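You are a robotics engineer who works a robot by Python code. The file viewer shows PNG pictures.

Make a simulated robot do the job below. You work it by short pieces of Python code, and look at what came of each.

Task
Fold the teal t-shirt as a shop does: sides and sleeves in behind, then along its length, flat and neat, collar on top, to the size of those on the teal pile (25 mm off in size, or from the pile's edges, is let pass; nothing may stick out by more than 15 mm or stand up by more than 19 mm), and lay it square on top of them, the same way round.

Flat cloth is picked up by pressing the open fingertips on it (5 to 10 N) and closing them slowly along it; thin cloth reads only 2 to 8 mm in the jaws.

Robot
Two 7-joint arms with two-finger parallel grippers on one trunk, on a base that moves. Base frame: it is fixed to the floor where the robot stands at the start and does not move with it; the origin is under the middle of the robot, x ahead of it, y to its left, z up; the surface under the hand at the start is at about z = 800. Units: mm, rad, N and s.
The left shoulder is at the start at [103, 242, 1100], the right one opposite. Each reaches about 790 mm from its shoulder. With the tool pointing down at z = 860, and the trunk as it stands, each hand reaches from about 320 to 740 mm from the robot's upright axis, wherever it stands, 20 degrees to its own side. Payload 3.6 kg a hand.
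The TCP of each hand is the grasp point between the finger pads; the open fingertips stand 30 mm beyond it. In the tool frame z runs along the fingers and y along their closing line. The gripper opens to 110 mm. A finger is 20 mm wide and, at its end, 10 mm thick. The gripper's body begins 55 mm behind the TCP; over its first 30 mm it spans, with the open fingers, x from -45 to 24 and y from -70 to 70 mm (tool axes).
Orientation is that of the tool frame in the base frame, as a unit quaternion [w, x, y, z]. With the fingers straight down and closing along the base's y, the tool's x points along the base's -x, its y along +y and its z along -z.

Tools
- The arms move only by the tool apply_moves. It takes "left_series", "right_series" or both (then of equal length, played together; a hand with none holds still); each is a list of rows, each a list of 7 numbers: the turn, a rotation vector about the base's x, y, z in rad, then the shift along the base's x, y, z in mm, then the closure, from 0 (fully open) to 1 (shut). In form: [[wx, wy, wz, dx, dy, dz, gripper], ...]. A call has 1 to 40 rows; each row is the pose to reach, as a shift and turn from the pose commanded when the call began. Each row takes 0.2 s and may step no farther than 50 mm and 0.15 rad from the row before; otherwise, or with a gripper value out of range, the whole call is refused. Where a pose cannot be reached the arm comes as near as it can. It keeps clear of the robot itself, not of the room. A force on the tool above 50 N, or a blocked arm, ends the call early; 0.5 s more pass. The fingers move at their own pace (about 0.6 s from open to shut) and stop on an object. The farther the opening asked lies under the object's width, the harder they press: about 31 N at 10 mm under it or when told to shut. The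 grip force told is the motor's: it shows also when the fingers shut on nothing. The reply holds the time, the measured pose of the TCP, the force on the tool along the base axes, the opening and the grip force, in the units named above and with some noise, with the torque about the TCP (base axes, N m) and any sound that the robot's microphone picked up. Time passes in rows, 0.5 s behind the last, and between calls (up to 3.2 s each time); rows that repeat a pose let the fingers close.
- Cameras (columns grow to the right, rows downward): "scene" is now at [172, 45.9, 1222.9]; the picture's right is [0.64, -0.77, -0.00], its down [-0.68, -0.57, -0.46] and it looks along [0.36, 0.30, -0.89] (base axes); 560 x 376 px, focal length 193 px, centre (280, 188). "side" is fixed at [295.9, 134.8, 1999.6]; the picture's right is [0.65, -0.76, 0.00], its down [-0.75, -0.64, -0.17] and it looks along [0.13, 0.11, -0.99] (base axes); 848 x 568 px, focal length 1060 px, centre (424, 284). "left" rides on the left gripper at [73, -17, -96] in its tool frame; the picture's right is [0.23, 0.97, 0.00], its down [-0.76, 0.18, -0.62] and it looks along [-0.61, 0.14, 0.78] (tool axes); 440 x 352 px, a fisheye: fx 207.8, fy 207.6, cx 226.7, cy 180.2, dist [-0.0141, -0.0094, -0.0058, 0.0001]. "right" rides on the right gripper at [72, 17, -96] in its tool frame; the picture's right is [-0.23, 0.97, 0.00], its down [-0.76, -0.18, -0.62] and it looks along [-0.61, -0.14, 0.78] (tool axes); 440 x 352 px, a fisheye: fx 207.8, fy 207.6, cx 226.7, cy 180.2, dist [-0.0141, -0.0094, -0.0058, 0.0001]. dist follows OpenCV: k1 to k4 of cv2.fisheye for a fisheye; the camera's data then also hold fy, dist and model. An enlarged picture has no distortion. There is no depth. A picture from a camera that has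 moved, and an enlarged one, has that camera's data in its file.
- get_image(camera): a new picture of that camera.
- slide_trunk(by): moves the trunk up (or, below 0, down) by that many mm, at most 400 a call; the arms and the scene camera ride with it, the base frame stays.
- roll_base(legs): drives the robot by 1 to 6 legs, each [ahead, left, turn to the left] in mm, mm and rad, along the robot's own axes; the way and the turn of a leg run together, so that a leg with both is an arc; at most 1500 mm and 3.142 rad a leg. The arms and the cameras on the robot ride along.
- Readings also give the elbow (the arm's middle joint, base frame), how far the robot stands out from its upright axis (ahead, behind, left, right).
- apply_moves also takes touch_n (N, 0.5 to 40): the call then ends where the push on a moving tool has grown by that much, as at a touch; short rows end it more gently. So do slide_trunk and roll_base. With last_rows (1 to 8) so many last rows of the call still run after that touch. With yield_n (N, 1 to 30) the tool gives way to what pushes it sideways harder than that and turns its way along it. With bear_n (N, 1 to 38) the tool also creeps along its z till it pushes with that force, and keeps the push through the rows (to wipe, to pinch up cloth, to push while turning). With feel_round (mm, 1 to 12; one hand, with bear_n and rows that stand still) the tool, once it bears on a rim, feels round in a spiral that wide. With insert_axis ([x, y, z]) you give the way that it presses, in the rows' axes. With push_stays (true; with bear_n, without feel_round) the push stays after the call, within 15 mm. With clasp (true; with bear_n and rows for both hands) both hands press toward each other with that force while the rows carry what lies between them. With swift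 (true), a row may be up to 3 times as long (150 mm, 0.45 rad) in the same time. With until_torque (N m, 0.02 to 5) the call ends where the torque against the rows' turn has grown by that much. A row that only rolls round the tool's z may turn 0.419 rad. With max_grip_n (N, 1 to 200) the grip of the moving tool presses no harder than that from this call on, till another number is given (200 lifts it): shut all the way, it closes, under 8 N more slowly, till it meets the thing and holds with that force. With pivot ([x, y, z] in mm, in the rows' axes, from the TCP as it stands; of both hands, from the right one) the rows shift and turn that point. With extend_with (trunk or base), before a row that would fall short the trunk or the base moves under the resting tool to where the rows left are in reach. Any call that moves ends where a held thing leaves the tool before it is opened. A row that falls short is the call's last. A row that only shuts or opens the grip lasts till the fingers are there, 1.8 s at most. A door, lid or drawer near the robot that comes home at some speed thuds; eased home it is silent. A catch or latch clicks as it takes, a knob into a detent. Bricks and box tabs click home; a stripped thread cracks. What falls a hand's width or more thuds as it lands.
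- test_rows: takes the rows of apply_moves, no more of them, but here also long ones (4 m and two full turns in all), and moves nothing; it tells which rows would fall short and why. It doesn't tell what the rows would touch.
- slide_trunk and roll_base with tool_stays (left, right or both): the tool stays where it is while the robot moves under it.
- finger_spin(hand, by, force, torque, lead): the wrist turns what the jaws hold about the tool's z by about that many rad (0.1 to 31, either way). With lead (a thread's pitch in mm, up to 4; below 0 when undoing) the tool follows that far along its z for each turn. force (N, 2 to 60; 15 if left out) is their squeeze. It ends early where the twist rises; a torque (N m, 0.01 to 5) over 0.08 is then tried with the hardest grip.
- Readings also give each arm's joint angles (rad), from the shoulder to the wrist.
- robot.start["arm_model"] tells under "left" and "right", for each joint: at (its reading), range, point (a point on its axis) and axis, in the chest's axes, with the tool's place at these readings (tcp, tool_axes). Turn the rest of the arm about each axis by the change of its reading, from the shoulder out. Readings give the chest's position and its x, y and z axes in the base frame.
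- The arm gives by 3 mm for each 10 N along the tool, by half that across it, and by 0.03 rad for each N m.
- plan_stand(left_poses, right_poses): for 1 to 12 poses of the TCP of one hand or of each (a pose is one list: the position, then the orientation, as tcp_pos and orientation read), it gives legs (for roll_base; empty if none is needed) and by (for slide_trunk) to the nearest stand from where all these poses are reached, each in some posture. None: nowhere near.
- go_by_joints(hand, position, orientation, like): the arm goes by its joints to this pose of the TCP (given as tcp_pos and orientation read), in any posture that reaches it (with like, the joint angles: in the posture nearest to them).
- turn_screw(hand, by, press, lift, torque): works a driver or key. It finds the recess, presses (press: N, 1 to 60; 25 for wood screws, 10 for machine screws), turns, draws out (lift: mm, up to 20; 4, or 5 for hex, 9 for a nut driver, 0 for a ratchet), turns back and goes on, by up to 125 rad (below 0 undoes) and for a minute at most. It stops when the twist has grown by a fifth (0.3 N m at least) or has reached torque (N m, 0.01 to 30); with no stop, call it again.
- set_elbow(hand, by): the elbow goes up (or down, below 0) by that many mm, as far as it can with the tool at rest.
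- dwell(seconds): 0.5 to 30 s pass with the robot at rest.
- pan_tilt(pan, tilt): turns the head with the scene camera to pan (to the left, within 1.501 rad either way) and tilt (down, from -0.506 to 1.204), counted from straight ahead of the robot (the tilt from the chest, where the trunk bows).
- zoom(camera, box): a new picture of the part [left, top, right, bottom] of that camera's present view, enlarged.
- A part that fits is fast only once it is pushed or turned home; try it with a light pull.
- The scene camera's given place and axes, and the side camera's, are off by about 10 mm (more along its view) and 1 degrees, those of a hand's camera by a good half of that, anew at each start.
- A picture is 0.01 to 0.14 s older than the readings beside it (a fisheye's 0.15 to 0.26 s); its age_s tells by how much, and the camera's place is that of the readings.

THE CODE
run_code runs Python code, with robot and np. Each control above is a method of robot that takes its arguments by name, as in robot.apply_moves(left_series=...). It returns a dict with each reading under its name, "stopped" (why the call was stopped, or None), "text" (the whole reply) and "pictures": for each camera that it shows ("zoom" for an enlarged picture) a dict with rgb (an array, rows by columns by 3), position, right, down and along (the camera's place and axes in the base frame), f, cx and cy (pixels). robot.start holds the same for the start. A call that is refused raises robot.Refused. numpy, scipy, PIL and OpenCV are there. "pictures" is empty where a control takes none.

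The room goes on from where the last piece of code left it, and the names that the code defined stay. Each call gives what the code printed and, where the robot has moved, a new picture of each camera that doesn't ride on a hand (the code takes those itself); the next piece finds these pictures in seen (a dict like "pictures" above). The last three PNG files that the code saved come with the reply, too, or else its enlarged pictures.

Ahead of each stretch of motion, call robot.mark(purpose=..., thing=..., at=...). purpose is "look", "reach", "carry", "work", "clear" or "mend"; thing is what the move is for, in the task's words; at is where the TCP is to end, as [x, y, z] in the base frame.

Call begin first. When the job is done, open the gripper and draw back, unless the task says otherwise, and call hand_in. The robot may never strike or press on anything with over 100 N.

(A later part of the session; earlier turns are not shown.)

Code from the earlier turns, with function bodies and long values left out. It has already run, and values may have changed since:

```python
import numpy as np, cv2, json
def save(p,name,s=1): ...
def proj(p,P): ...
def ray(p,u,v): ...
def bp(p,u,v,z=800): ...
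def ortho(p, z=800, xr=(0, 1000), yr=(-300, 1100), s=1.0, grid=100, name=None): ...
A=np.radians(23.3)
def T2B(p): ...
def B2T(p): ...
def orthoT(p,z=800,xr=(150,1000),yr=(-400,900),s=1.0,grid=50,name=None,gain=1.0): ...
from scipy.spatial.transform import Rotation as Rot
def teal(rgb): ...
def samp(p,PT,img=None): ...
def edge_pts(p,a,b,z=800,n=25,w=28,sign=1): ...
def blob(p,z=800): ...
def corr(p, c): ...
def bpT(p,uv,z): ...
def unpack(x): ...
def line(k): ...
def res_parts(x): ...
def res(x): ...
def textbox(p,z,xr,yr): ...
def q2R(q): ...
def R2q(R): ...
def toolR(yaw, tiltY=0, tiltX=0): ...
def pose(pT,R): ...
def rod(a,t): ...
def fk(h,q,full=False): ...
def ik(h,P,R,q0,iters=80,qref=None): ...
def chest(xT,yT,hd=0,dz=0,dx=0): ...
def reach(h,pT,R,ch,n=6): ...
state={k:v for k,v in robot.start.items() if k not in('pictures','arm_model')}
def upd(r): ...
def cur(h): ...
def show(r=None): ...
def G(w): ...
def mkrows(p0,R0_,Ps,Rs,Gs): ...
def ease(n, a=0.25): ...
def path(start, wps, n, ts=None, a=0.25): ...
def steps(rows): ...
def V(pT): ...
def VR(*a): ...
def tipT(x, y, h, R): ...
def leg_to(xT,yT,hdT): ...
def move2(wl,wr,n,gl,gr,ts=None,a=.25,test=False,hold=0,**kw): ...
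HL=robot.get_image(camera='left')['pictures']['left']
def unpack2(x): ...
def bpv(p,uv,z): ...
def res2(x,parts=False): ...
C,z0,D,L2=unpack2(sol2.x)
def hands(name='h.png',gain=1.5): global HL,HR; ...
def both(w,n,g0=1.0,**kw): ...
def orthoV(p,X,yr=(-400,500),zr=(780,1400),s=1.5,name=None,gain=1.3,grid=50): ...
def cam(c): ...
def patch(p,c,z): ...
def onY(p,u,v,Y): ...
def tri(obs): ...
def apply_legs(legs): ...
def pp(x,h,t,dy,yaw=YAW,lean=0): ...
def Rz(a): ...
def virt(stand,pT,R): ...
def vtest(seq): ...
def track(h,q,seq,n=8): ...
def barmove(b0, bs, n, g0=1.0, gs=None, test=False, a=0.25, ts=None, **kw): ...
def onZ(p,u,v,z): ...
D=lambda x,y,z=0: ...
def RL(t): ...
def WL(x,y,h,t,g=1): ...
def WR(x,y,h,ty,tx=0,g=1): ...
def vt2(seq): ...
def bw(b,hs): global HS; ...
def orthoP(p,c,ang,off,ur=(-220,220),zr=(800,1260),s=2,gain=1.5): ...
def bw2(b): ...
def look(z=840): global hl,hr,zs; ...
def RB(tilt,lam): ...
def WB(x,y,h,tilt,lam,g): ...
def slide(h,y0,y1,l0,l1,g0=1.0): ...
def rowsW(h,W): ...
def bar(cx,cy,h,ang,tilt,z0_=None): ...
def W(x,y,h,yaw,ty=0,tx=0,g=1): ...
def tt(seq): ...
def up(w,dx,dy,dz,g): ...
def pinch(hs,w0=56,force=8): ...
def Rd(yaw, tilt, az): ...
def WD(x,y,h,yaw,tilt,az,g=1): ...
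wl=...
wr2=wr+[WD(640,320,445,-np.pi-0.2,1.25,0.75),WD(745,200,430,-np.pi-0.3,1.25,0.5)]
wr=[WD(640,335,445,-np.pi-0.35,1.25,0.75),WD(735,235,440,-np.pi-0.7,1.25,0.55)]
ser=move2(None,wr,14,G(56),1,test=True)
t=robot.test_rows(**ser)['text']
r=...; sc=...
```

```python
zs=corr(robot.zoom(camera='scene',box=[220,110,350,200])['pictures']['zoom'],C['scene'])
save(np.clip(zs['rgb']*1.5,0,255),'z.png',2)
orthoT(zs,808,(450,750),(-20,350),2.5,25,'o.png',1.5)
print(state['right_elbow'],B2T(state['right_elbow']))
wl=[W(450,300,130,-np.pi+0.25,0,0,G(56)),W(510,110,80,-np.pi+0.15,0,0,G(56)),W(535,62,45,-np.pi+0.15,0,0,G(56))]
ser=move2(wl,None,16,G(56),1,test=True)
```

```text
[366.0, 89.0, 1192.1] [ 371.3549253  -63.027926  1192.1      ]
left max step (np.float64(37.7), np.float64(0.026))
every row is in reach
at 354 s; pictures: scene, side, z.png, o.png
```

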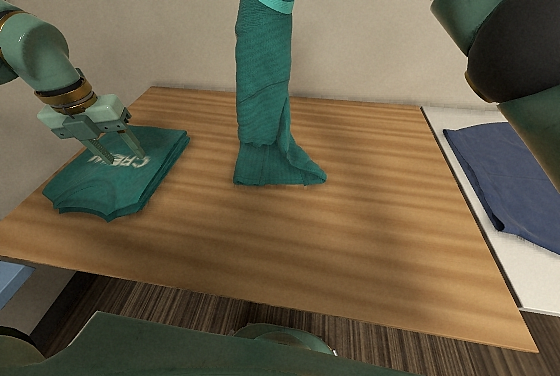

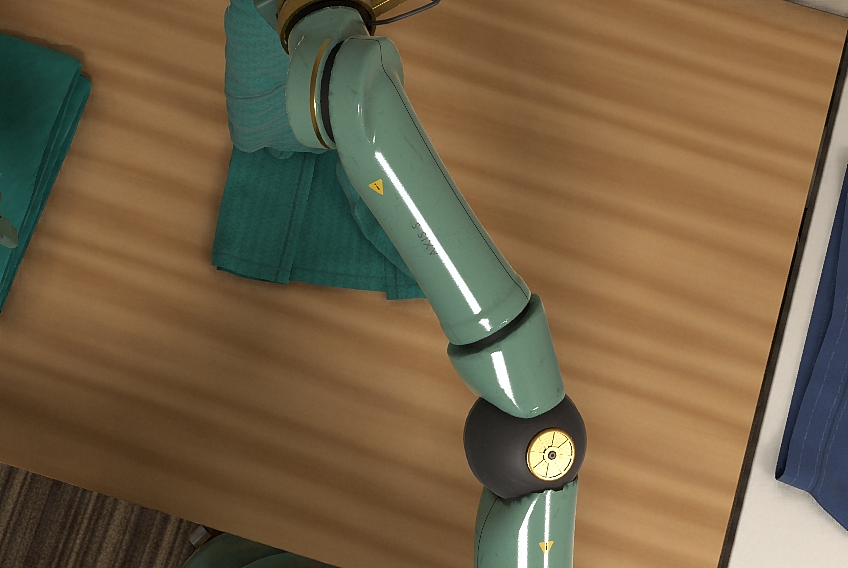

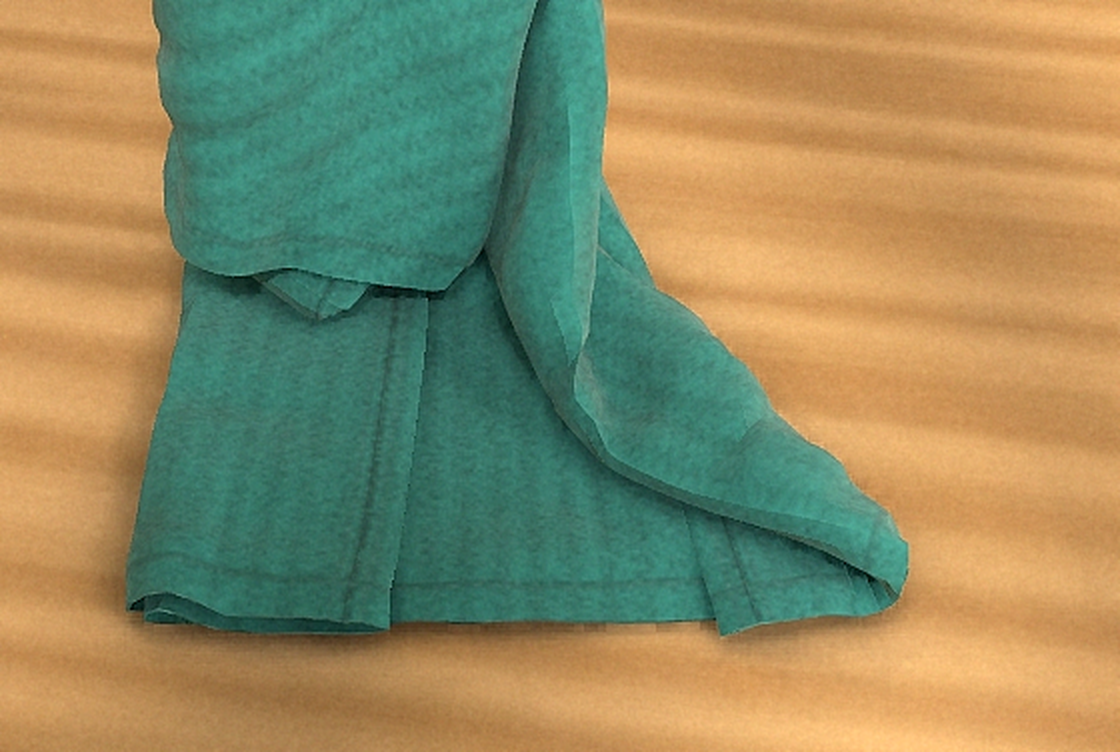

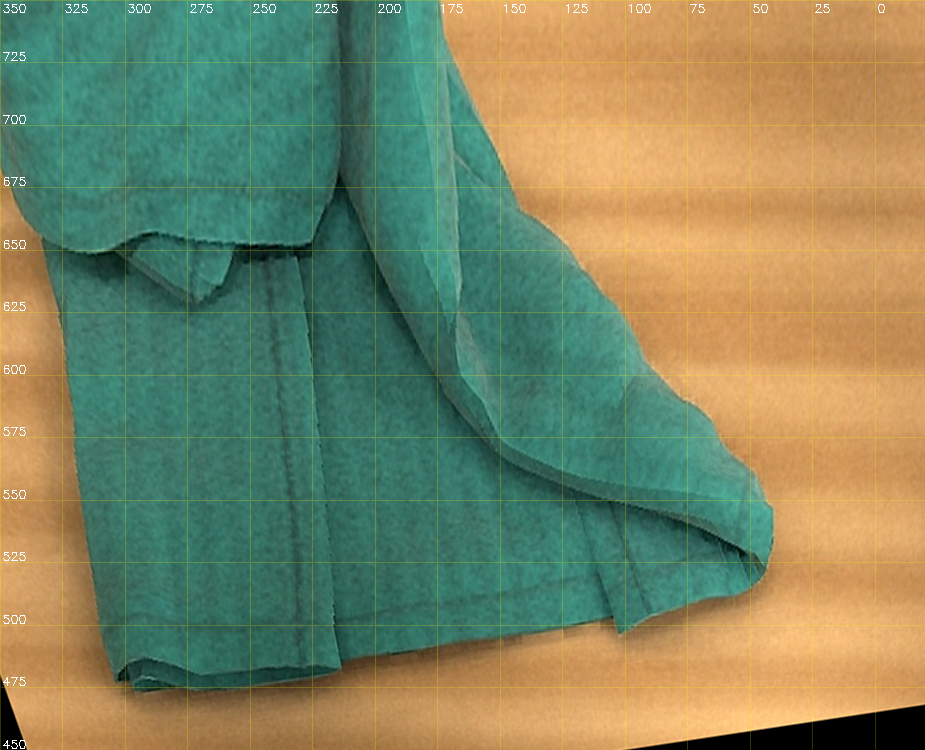

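```python
wl=[W(450,300,130,-np.pi+0.25,0,0,G(56)),W(505,115,85,-np.pi+0.18,0,0,G(56)),W(527,66,45,-np.pi+0.18,0,0,G(56))]
robot.mark(purpose='reach',thing='hem corner of the teal t-shirt',at=T2B(W(527,66,0,-np.pi)[0]).tolist())
r=move2(wl,None,17,G(56),1); hands()
hl=corr(HL,C['left']); orthoT(hl,808,(450,600),(0,160),5,25,'o.png',1.5);
```

```text
left max step (np.float64(35.3), np.float64(0.024))
stopped: None
left T [526.8  65.5 875.5] z-axis [ 0. -0. -1.] y-axis [ 0.18 -0.98  0.  ] F(T) [-0.3  0.3  0.4] w 54.2 gf 0.0 q [1.79, 0.0, -1.68, 1.19, -2.08, 1.76, 0.82]
right T [ 711.3  219.9 1251.4] z-axis [ 0.81  0.5  -0.31] y-axis [-0.09 -0.42 -0.9 ] F(T) [-1.  -0.3 -0.6] w 3.1 gf 23.9 q [2.06, -0.15, -1.15, 0.72, -2.4, 0.97, 1.43]
base [-59.6, 89.8, 0.408] chest [13.9, 121.0, 1106.8] t 358.4
at 358 s; pictures: scene, side, h.png, o.png
```

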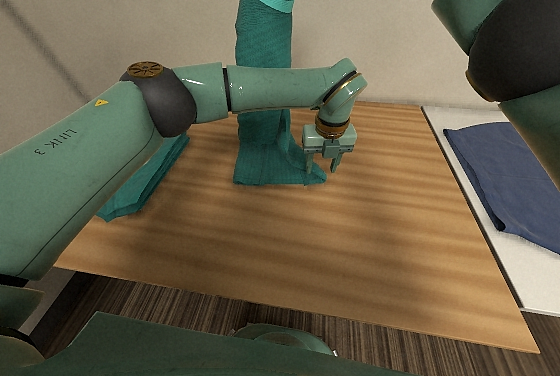

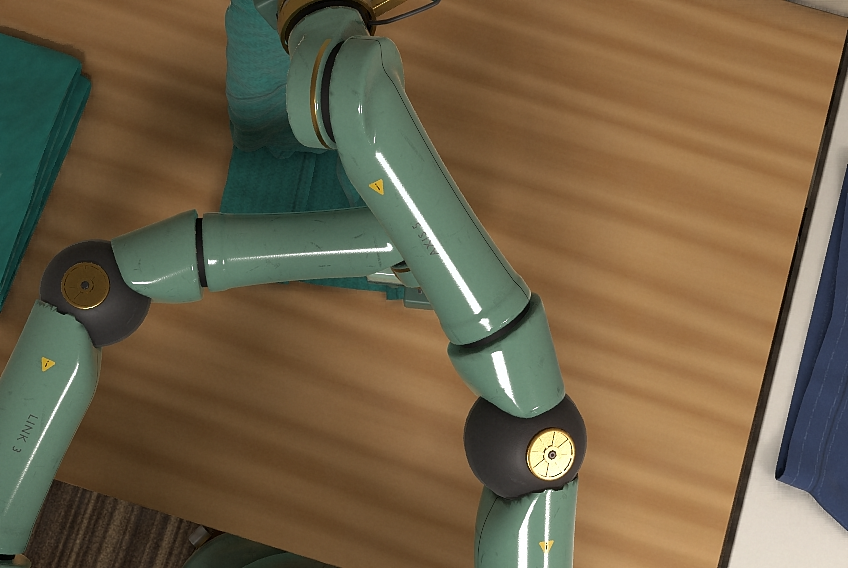

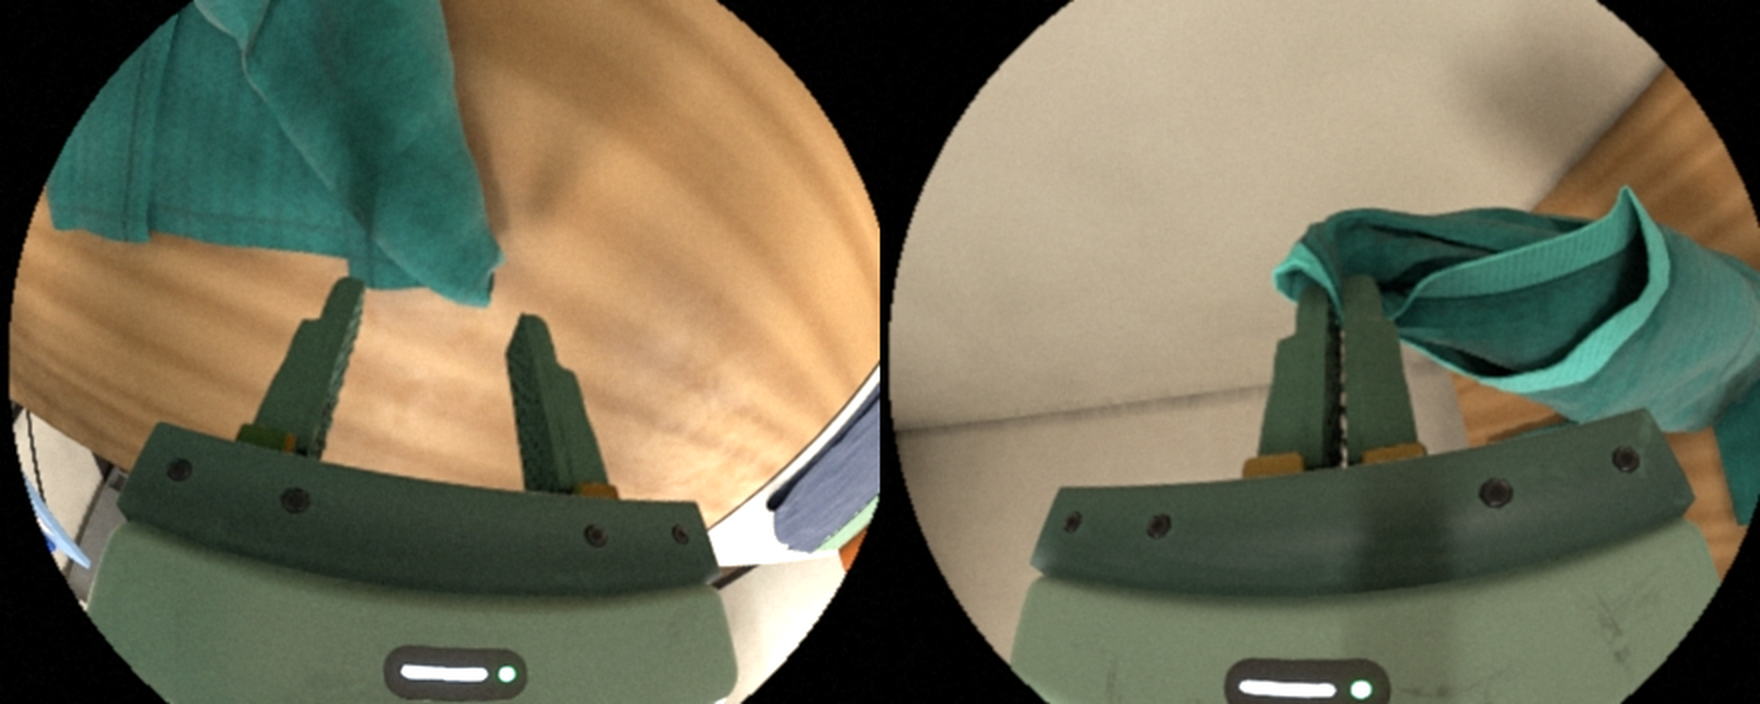

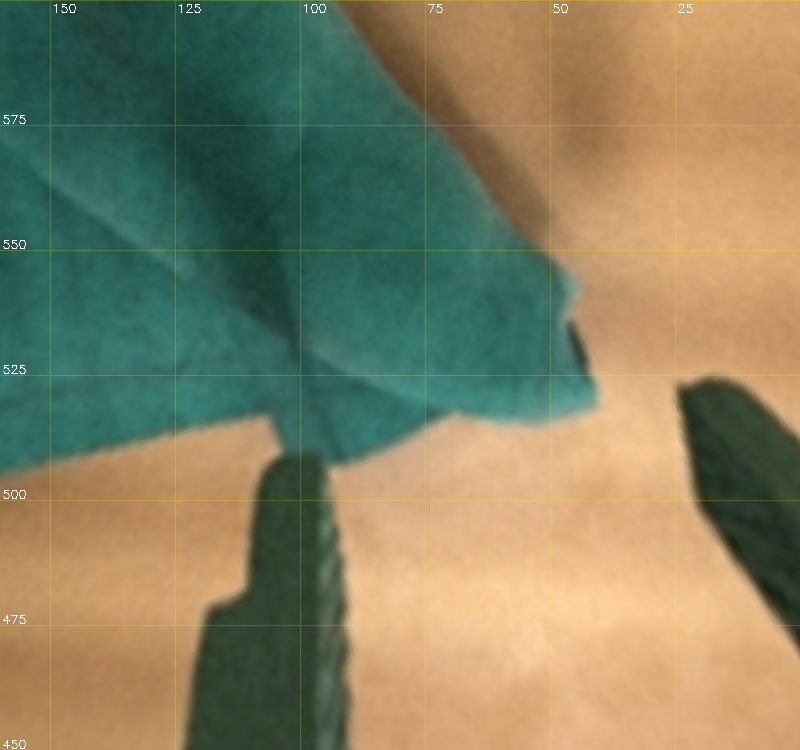

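```python
r=move2([W(533,68,6,-np.pi+0.18,0,0,G(56))],None,4,G(56),1,a=.4)
r=pinch(['left'],56)
wl=[W(515,64,35,-np.pi+0.2,0,0),W(385,40,70,-np.pi+0.3,0,0)]
wr=[WD(728,228,470,-np.pi-0.7,1.27,0.55),WD(685,175,590,-np.pi-0.8,1.4,0.5)]
ser=move2(wl,wr,14,1,1,ts=[0,.2,1],test=True); hands()
```

```text
left max step (np.float64(13.4), np.float64(0.001))
stopped: None
left T [532.8  68.1 837.4] z-axis [ 0. -0. -1.] y-axis [ 0.18 -0.98  0.  ] F(T) [-0.1  0.2  0.7] w 54.2 gf 0.0 q [1.72, -0.01, -1.71, 1.13, -2.1, 1.7, 0.82]
right T [ 711.3  219.8 1251.3] z-axis [ 0.81  0.5  -0.31] y-axis [-0.09 -0.42 -0.9 ] F(T) [-1.  -0.2 -0.6] w 3.1 gf 24.2 q [2.06, -0.15, -1.15, 0.72, -2.4, 0.97, 1.43]
base [-59.6, 89.8, 0.408] chest [13.9, 121.0, 1106.8] t 360.1
stopped: None
left T [532.1  67.6 831. ] z-axis [ 0.01 -0.   -1.  ] y-axis [ 0.18 -0.98  0.  ] F(T) [ 1.4 -1.4  8.2] w 6.6 gf 27.3 q [1.71, -0.01, -1.71, 1.14, -2.11, 1.68, 0.83]
right T [ 711.1  219.7 1251.3] z-axis [ 0.81  0.5  -0.31] y-axis [-0.09 -0.42 -0.9 ] F(T) [-0.8 -0.5 -0.6] w 3.1 gf 23.9 q [2.06, -0.15, -1.15, 0.72, -2.4, 0.97, 1.43]
base [-59.5, 89.8, 0.408] chest [13.4, 120.7, 1106.8] t 368.4
left max step (np.float64(17.2), np.float64(0.011))
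right max step (np.float64(15.4), np.float64(0.017))
every row is in reach
at 368 s; pictures: scene, side, h.png
```

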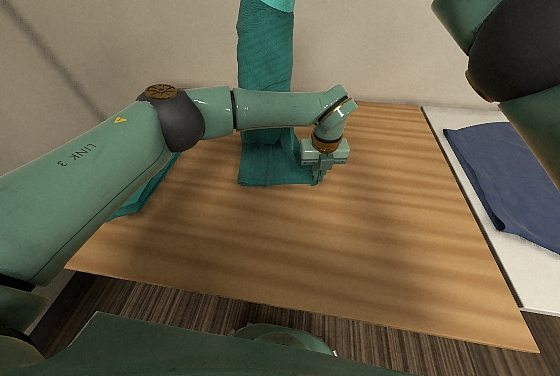

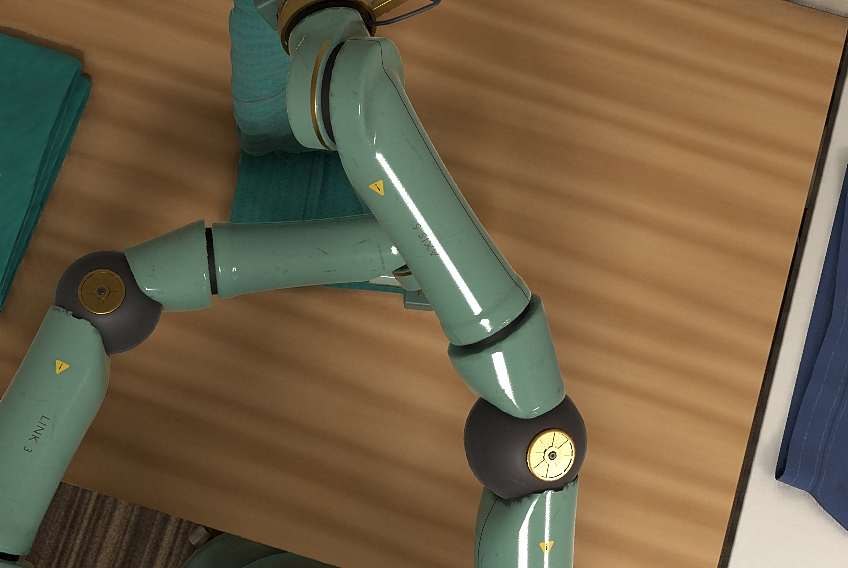

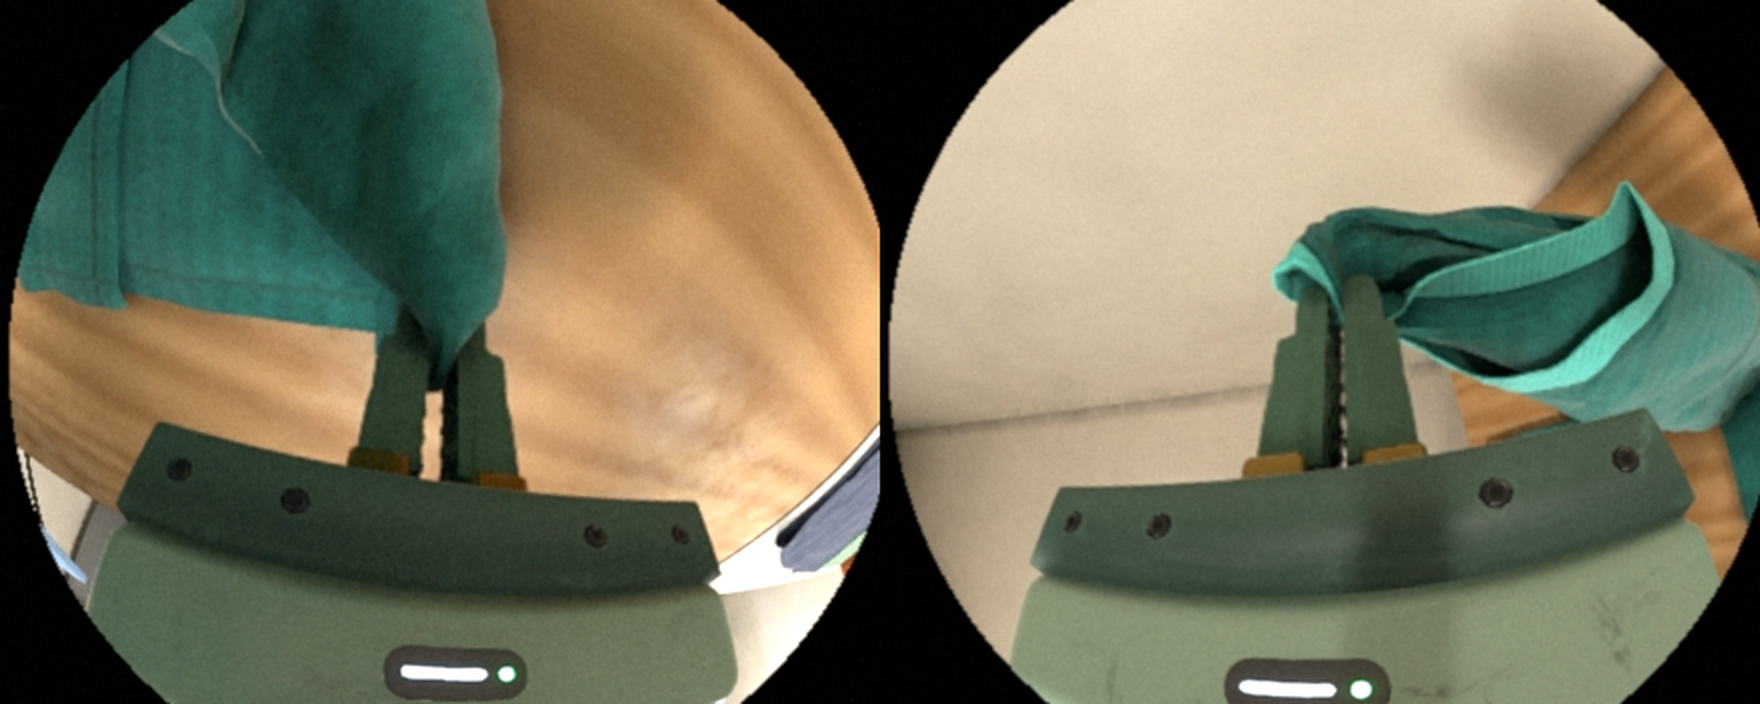

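```python
robot.mark(purpose='mend',thing='teal t-shirt: stretch its edge between collar and hem',at=T2B(wl[-1][0]).tolist())
r=robot.apply_moves(**ser); show(r); hands()
sc=cam('scene'); save(np.clip(sc['rgb']*1.3,0,255),'b.png',2.5)
```

```text
stopped: None
left T [385.5  40.  897.6] z-axis [-0.01  0.   -1.  ] y-axis [ 0.29 -0.96 -0.  ] F(T) [0.9 0.1 1.3] w 6.2 gf 26.5 q [1.81, 0.03, -1.62, 1.72, -2.15, 1.84, 1.4]
right T [ 659.5  160.  1395.4] z-axis [ 0.86  0.47 -0.18] y-axis [-0.02 -0.32 -0.95] F(T) [-1.6 -0.9 -1.8] w 3.1 gf 24.3 q [2.27, 0.01, -1.1, 0.89, -2.42, 1.13, 1.52]
base [-59.6, 89.8, 0.408] chest [14.1, 120.9, 1106.7] t 371.7
at 372 s; pictures: scene, side, h.png, b.png
```

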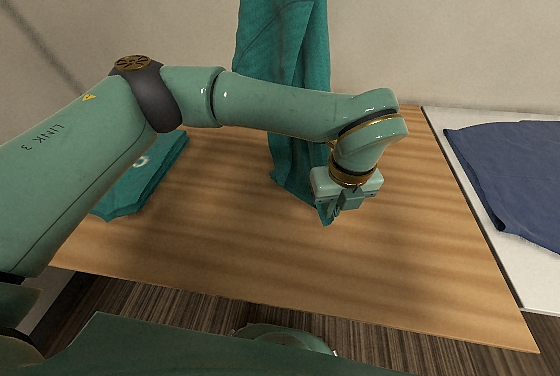

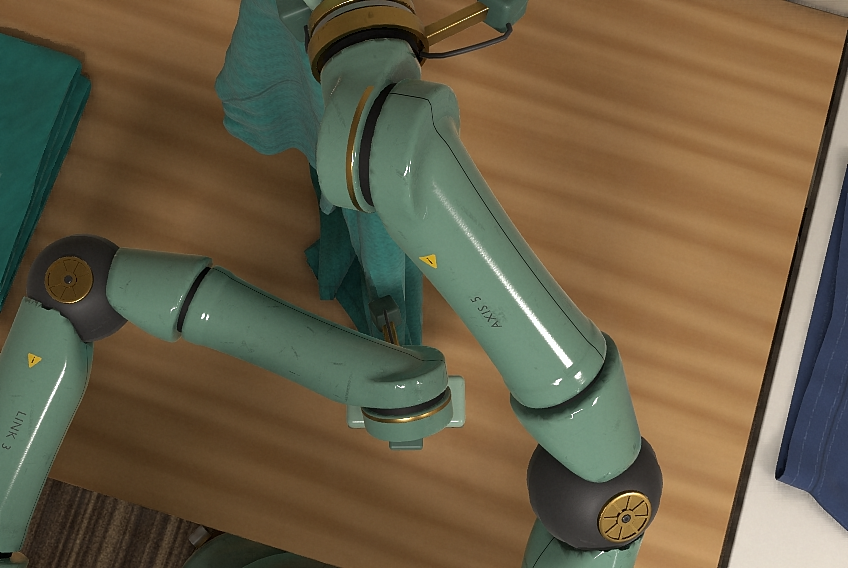

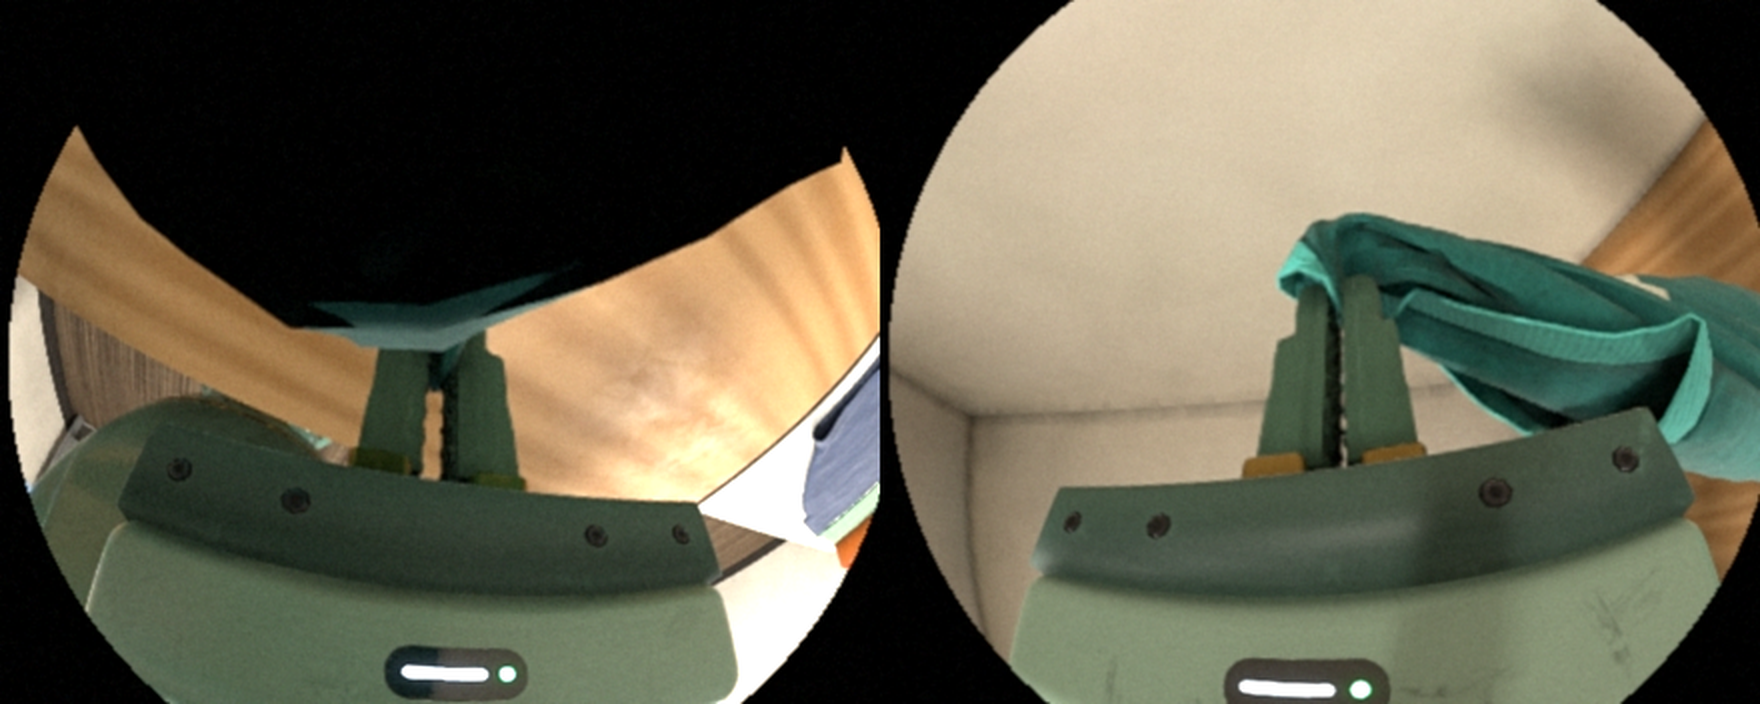

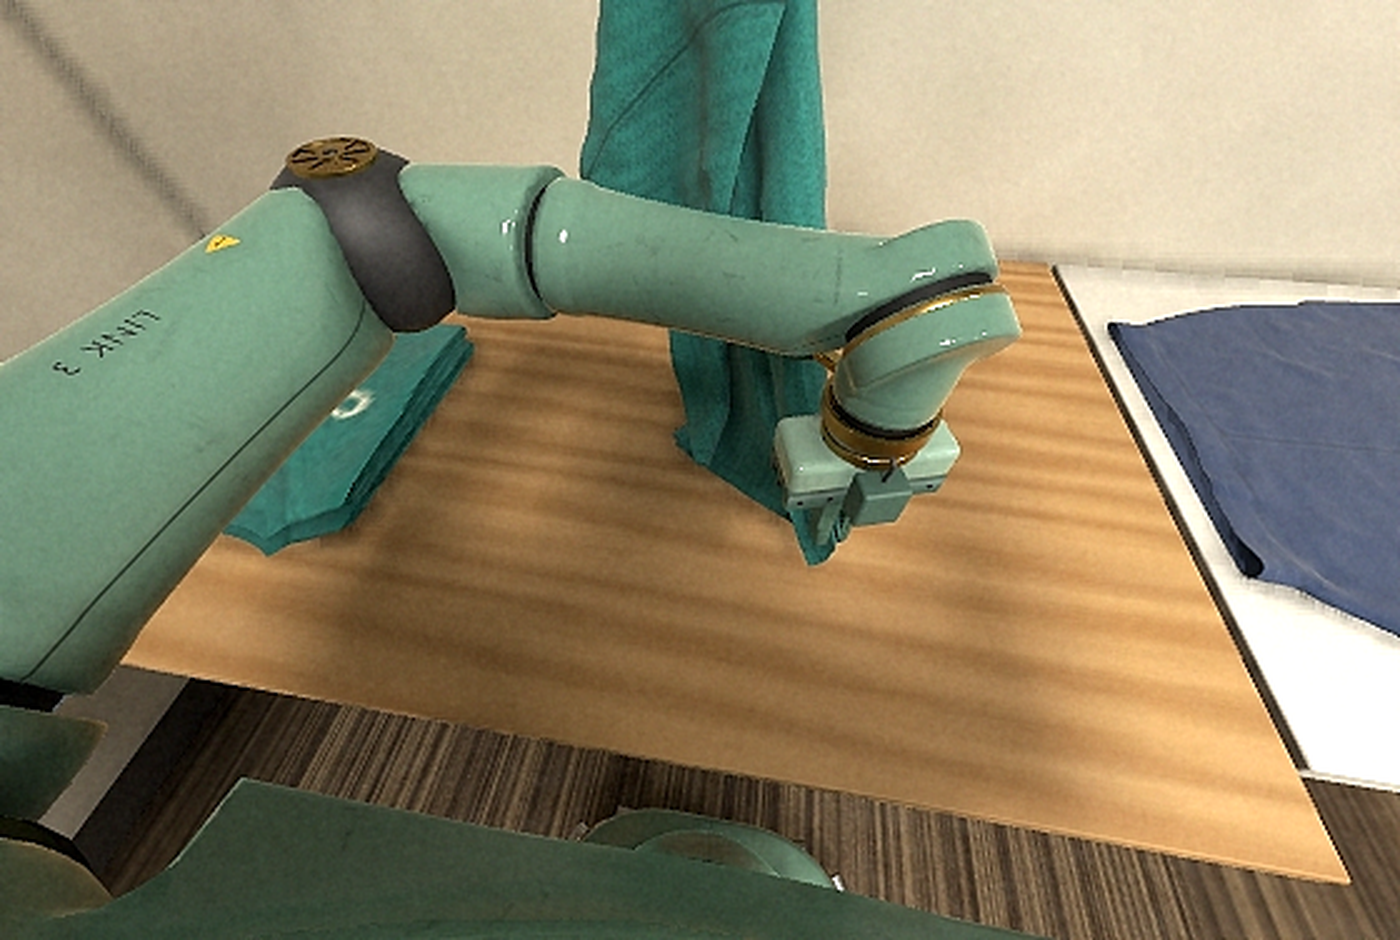

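```python
def pair(c,az,el,d): 
    v=d/2*np.array([np.cos(el)*np.cos(az),np.cos(el)*np.sin(az),np.sin(el)]); return np.array(c)-v,np.array(c)+v
D=np.deg2rad
keys=[((540,100,345),-5,50,598,0.15,1.35,0.3),((540,105,390),-40,35,600,0.4,1.25,0.15),((500,100,460),-70,15,606,0.7,1.05,0.05),((450,100,520),-90,0,612,0.9,0.9,0)]
wl=[];wr=[]
for i,(c,az,el,d,tl,tr,azr) in enumerate(keys):
    L,Rr=pair(c,D(az),D(el),d); print(np.round(L),np.round(Rr))
    wl.append(WD(*L,-np.pi+D(az),tl,0)); wr.append(WD(*Rr,-np.pi-0.9-0.25*i,tr,azr))
ser=move2(wl,wr,28,1,1,ts=[0,.2,.48,.75,1],test=True)
pl=B2T(cur('left')[0]); pr=B2T(cur('right')[0])
def tipd(ser):
    out=[]
    for a,b in zip(ser['left_series'],ser['right_series']):
        T=[]
        for h,r_ in(('left',a),('right',b)):
            p,R=cur(h); R=Rot.from_rotvec(r_[:3]).as_matrix()@R; T.append(p+r_[3:6]+30*R[:,2])
        out.append(round(float(np.linalg.norm(T[0]-T[1]))))
    return out
print(tipd(ser))
```

```text
[349. 117. 116.] [731.  83. 574.]
[352. 263. 218.] [728. -53. 562.]
[400. 375. 382.] [ 600. -175.  538.]
[450. 406. 520.] [ 450. -206.  520.]
left max step (np.float64(34.6), np.float64(0.103))
right max step (np.float64(31.2), np.float64(0.048))
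left hand would fall short: row 13, 14 (row 13: joint 4 at its end (1 is at the shoulder); short by 17.0 mm and 0.052 rad; another posture of the arm reaches the last pose; with extend_with the robot looks for a place from which the rows are in reach)
[616, 614, 612, 609, 606, 602, 598, 595, 594, 595, 597, 599, 600, 599, 596, 594, 595, 598, 603, 607, 610, 612, 614, 614, 614, 613, 612, 612]
at 373 s; pictures: scene, side
```

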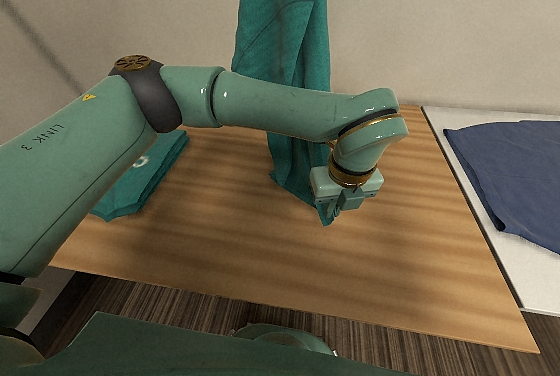

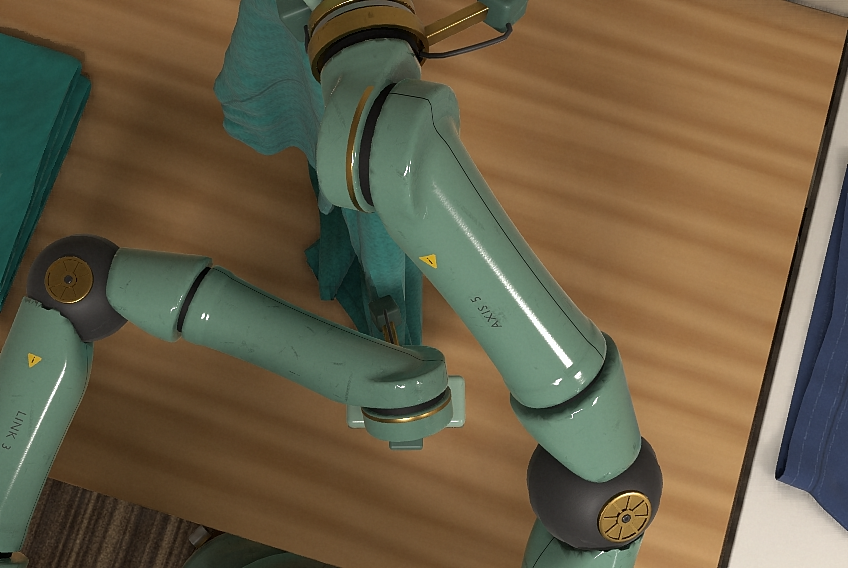

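```python
keys=[((540,100,345),-5,50,598,0.05,1.35,0.3),((550,105,390),-42,35,600,0.2,1.3,0.15),((510,100,460),-70,15,606,0.55,1.05,0.05),((450,100,520),-90,0,612,0.9,0.9,0)]
wl=[];wr=[]
for i,(c,az,el,d,tl,tr,azr) in enumerate(keys):
    L,Rr=pair(c,D(az),D(el),d)
    wl.append(WD(*L,-np.pi+D(az),tl,0)); wr.append(WD(*Rr,-np.pi-0.9-0.25*i,tr,azr))
ser=move2(wl,wr,28,1,1,ts=[0,.2,.48,.75,1],test=True); print(tipd(ser))
if 'every row' in robot.test_rows(**ser)['text']:
    robot.mark(purpose='mend',thing='teal t-shirt: hang it sideways to lay it out flat again',at=T2B(wl[-1][0]).tolist())
    r=robot.apply_moves(**ser); show(r); hands()
    sc=cam('scene'); save(np.clip(sc['rgb']*1.3,0,255),'b.png',2.5)
```

```text
left max step (np.float64(33.7), np.float64(0.103))
right max step (np.float64(29.1), np.float64(0.053))
every row is in reach
[616, 615, 612, 610, 607, 603, 599, 594, 592, 592, 594, 597, 599, 600, 598, 597, 598, 600, 604, 607, 610, 611, 613, 613, 613, 613, 612, 612]
stopped: None
left T [ 426.5  406.7 1339.4] z-axis [ 0.78 -0.   -0.63] y-axis [-0.63 -0.01 -0.78] F(T) [-0.3 -1.  -0.9] w 6.2 gf 26.1 q [2.74, 1.0, -1.41, 1.83, -2.26, 2.18, -1.5]
right T [ 425.8 -205.1 1339.9] z-axis [ 0.79 -0.   -0.62] y-axis [-0.62  0.08 -0.78] F(T) [-0.5  0.1 -0.6] w 3.1 gf 23.8 q [2.66, 1.02, -1.29, 1.83, -2.37, 2.28, 1.63]
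base [-59.5, 89.8, 0.408] chest [14.1, 121.3, 1105.2] t 378.7
at 379 s; pictures: scene, side, h.png, b.png
```

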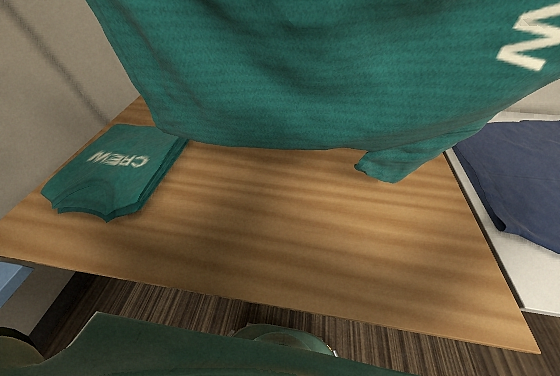

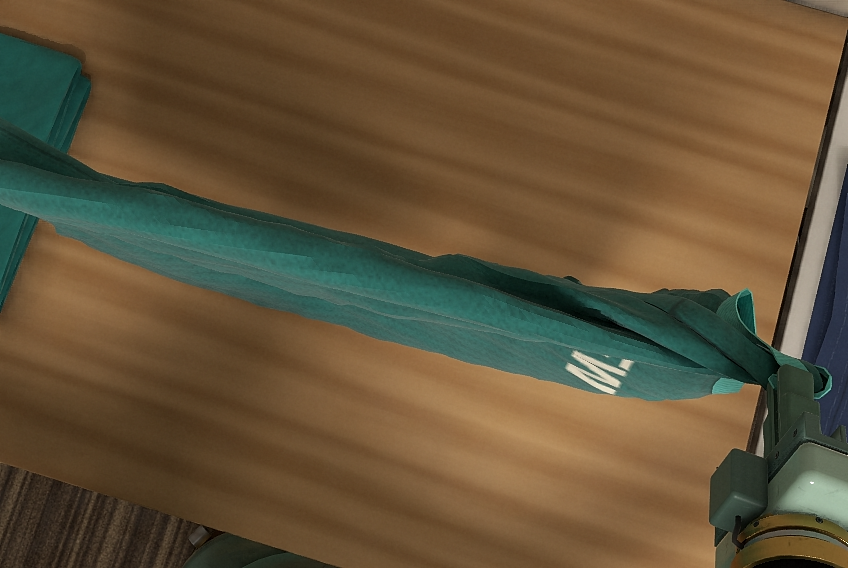

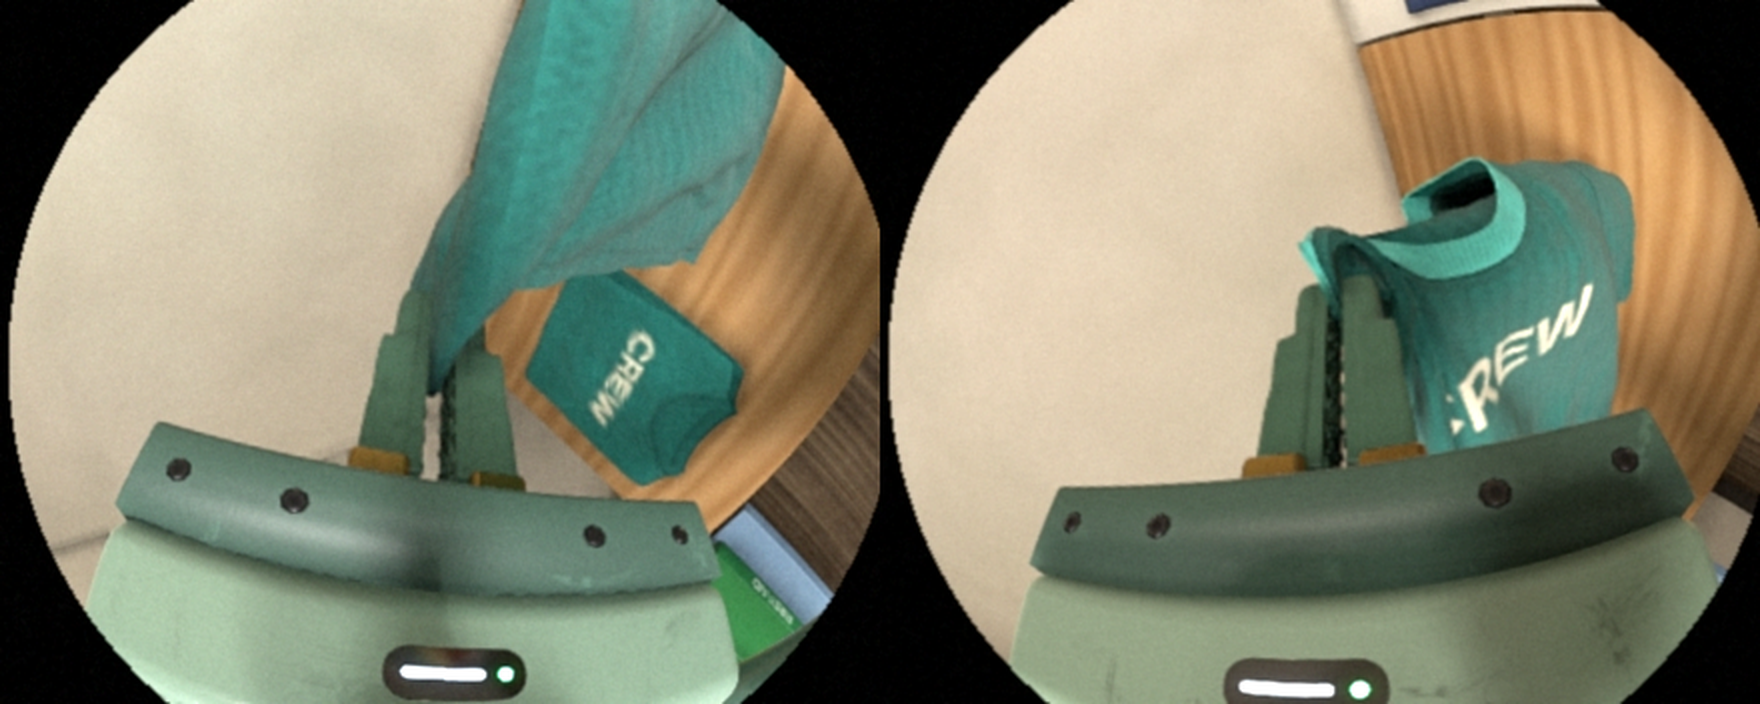

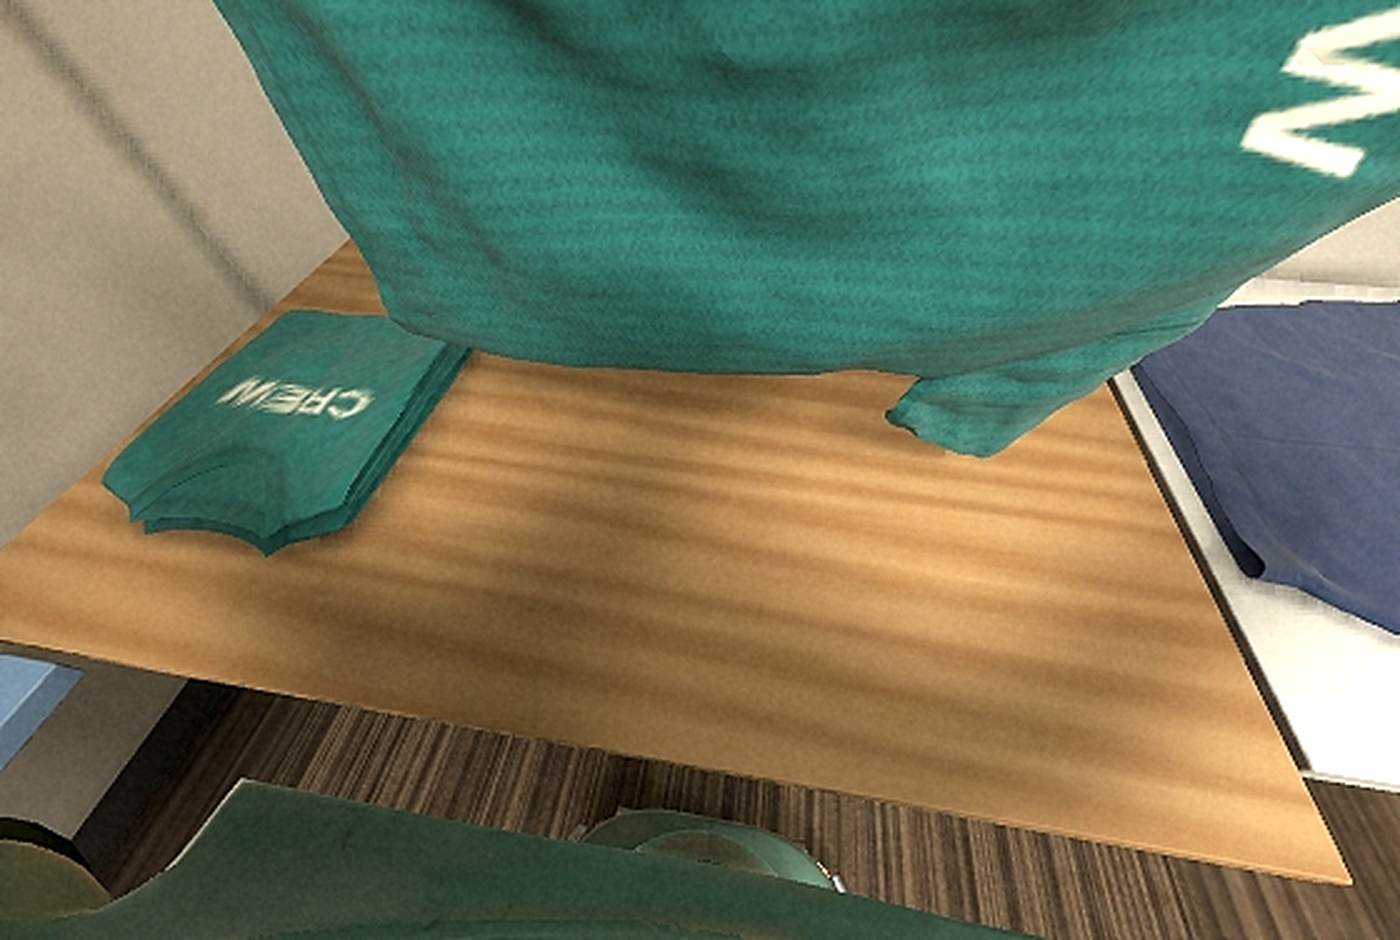

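```python
robot.mark(purpose='mend',thing='teal t-shirt: lay it out flat, face up',at=T2B([500,-205,850]).tolist())
r=robot.roll_base(legs=[leg_to(-190,95,0)]); show(r)
x,y,hd=state['robot x, y, heading']; print(B2T([x,y,0]),hd-A)
YLh,YRh=412,-206; yl=-1.5*np.pi; yr=-np.pi-1.65
wl=[WD(170,YLh,500,yl,0.75,0),WD(160,YLh,335,yl,0.4,0),WD(320,YLh,315,yl,0.55,0),WD(480,YLh,185,yl,0.75,0),WD(568,YLh,25,yl,0.85,0)]
wr=[WD(170,YRh,470,yr,0.75,0),WD(160,YRh,272,yr,0.35,0),WD(292,YRh,255,yr,0.5,0),WD(422,YRh,150,yr,0.65,0),WD(500,YRh,22,yr,0.7,0)]
ser=move2(wl,wr,36,1,1,ts=[0,.17,.38,.58,.8,1],a=.15,test=True); print(tipd(ser))
```

```text
stopped: None
left T [ 255.6  394.2 1338.9] z-axis [ 0.78 -0.   -0.63] y-axis [-0.63 -0.01 -0.78] F(T) [-0.  -0.9 -0.6] w 6.2 gf 26.3 q [2.74, 1.0, -1.41, 1.83, -2.26, 2.18, -1.5]
right T [ 254.2 -217.3 1339.9] z-axis [ 0.79 -0.   -0.62] y-axis [-0.62  0.08 -0.78] F(T) [-0.5  0.2 -0.6] w 3.1 gf 23.9 q [2.66, 1.02, -1.29, 1.83, -2.37, 2.28, 1.63]
base [-216.3, 10.7, 0.411] chest [-138.7, 42.5, 1105.4] t 381.5
[-194.42761541   95.38386848    0.        ] 0.004338284285321181
left max step (np.float64(32.3), np.float64(0.052))
right max step (np.float64(38.0), np.float64(0.059))
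every row is in reach
[612, 613, 614, 615, 616, 618, 619, 619, 619, 620, 620, 621, 621, 621, 621, 621, 621, 621, 621, 621, 622, 622, 622, 622, 622, 622, 622, 622, 622, 622, 622, 622, 622, 622, 622, 622]
at 382 s; pictures: scene, side
```

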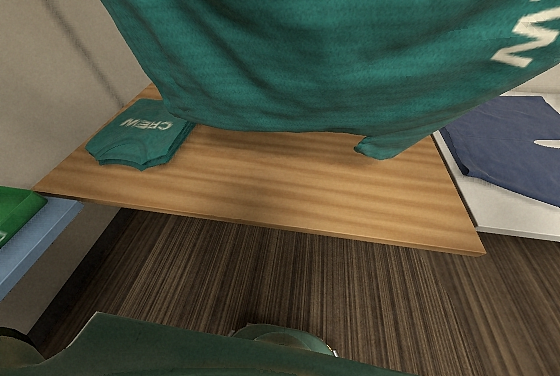

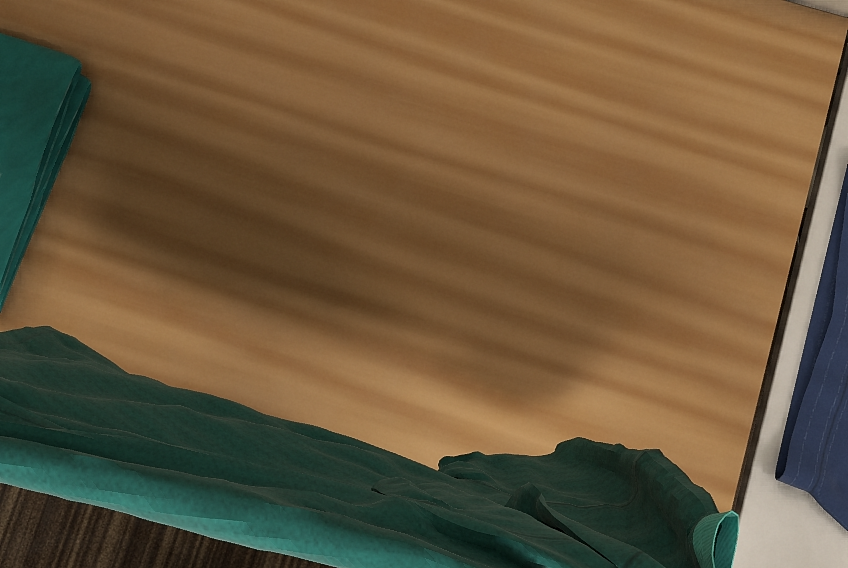

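```python
wl1=[WD(160,YLh,500,yl,0.75,0),WD(145,YLh,335,yl,0.35,0)]; wr1=[WD(160,YRh,470,yr,0.75,0),WD(150,YRh,272,yr,0.3,0)]
ser=move2(wl1,wr1,16,1,1,ts=[0,.42,1],test=True)
if 'every row' in robot.test_rows(**ser)['text']:
    r=robot.apply_moves(**ser); show(r); hands()
    sc=cam('scene'); save(np.clip(sc['rgb']*1.3,0,255),'b.png',2.5)
```

```text
left max step (np.float64(27.3), np.float64(0.052))
right max step (np.float64(30.4), np.float64(0.059))
every row is in reach
stopped: None
left T [ 134.2  411.5 1164.4] z-axis [ 0.35 -0.   -0.94] y-axis [-0.94 -0.   -0.35] F(T) [ 0.1 -1.6 -0.6] w 5.9 gf 25.5 q [2.62, 1.33, -1.39, 2.3, -2.05, 2.54, -1.5]
right T [ 140.3 -205.8 1101.5] z-axis [ 0.3   0.   -0.95] y-axis [-0.95  0.08 -0.3 ] F(T) [-0.2  0.7 -0.4] w 3.1 gf 24.1 q [2.31, 1.36, -1.25, 2.45, -2.01, 2.36, 1.94]
base [-216.3, 10.7, 0.411] chest [-139.1, 42.2, 1105.4] t 387.6
at 388 s; pictures: scene, side, h.png, b.png
```

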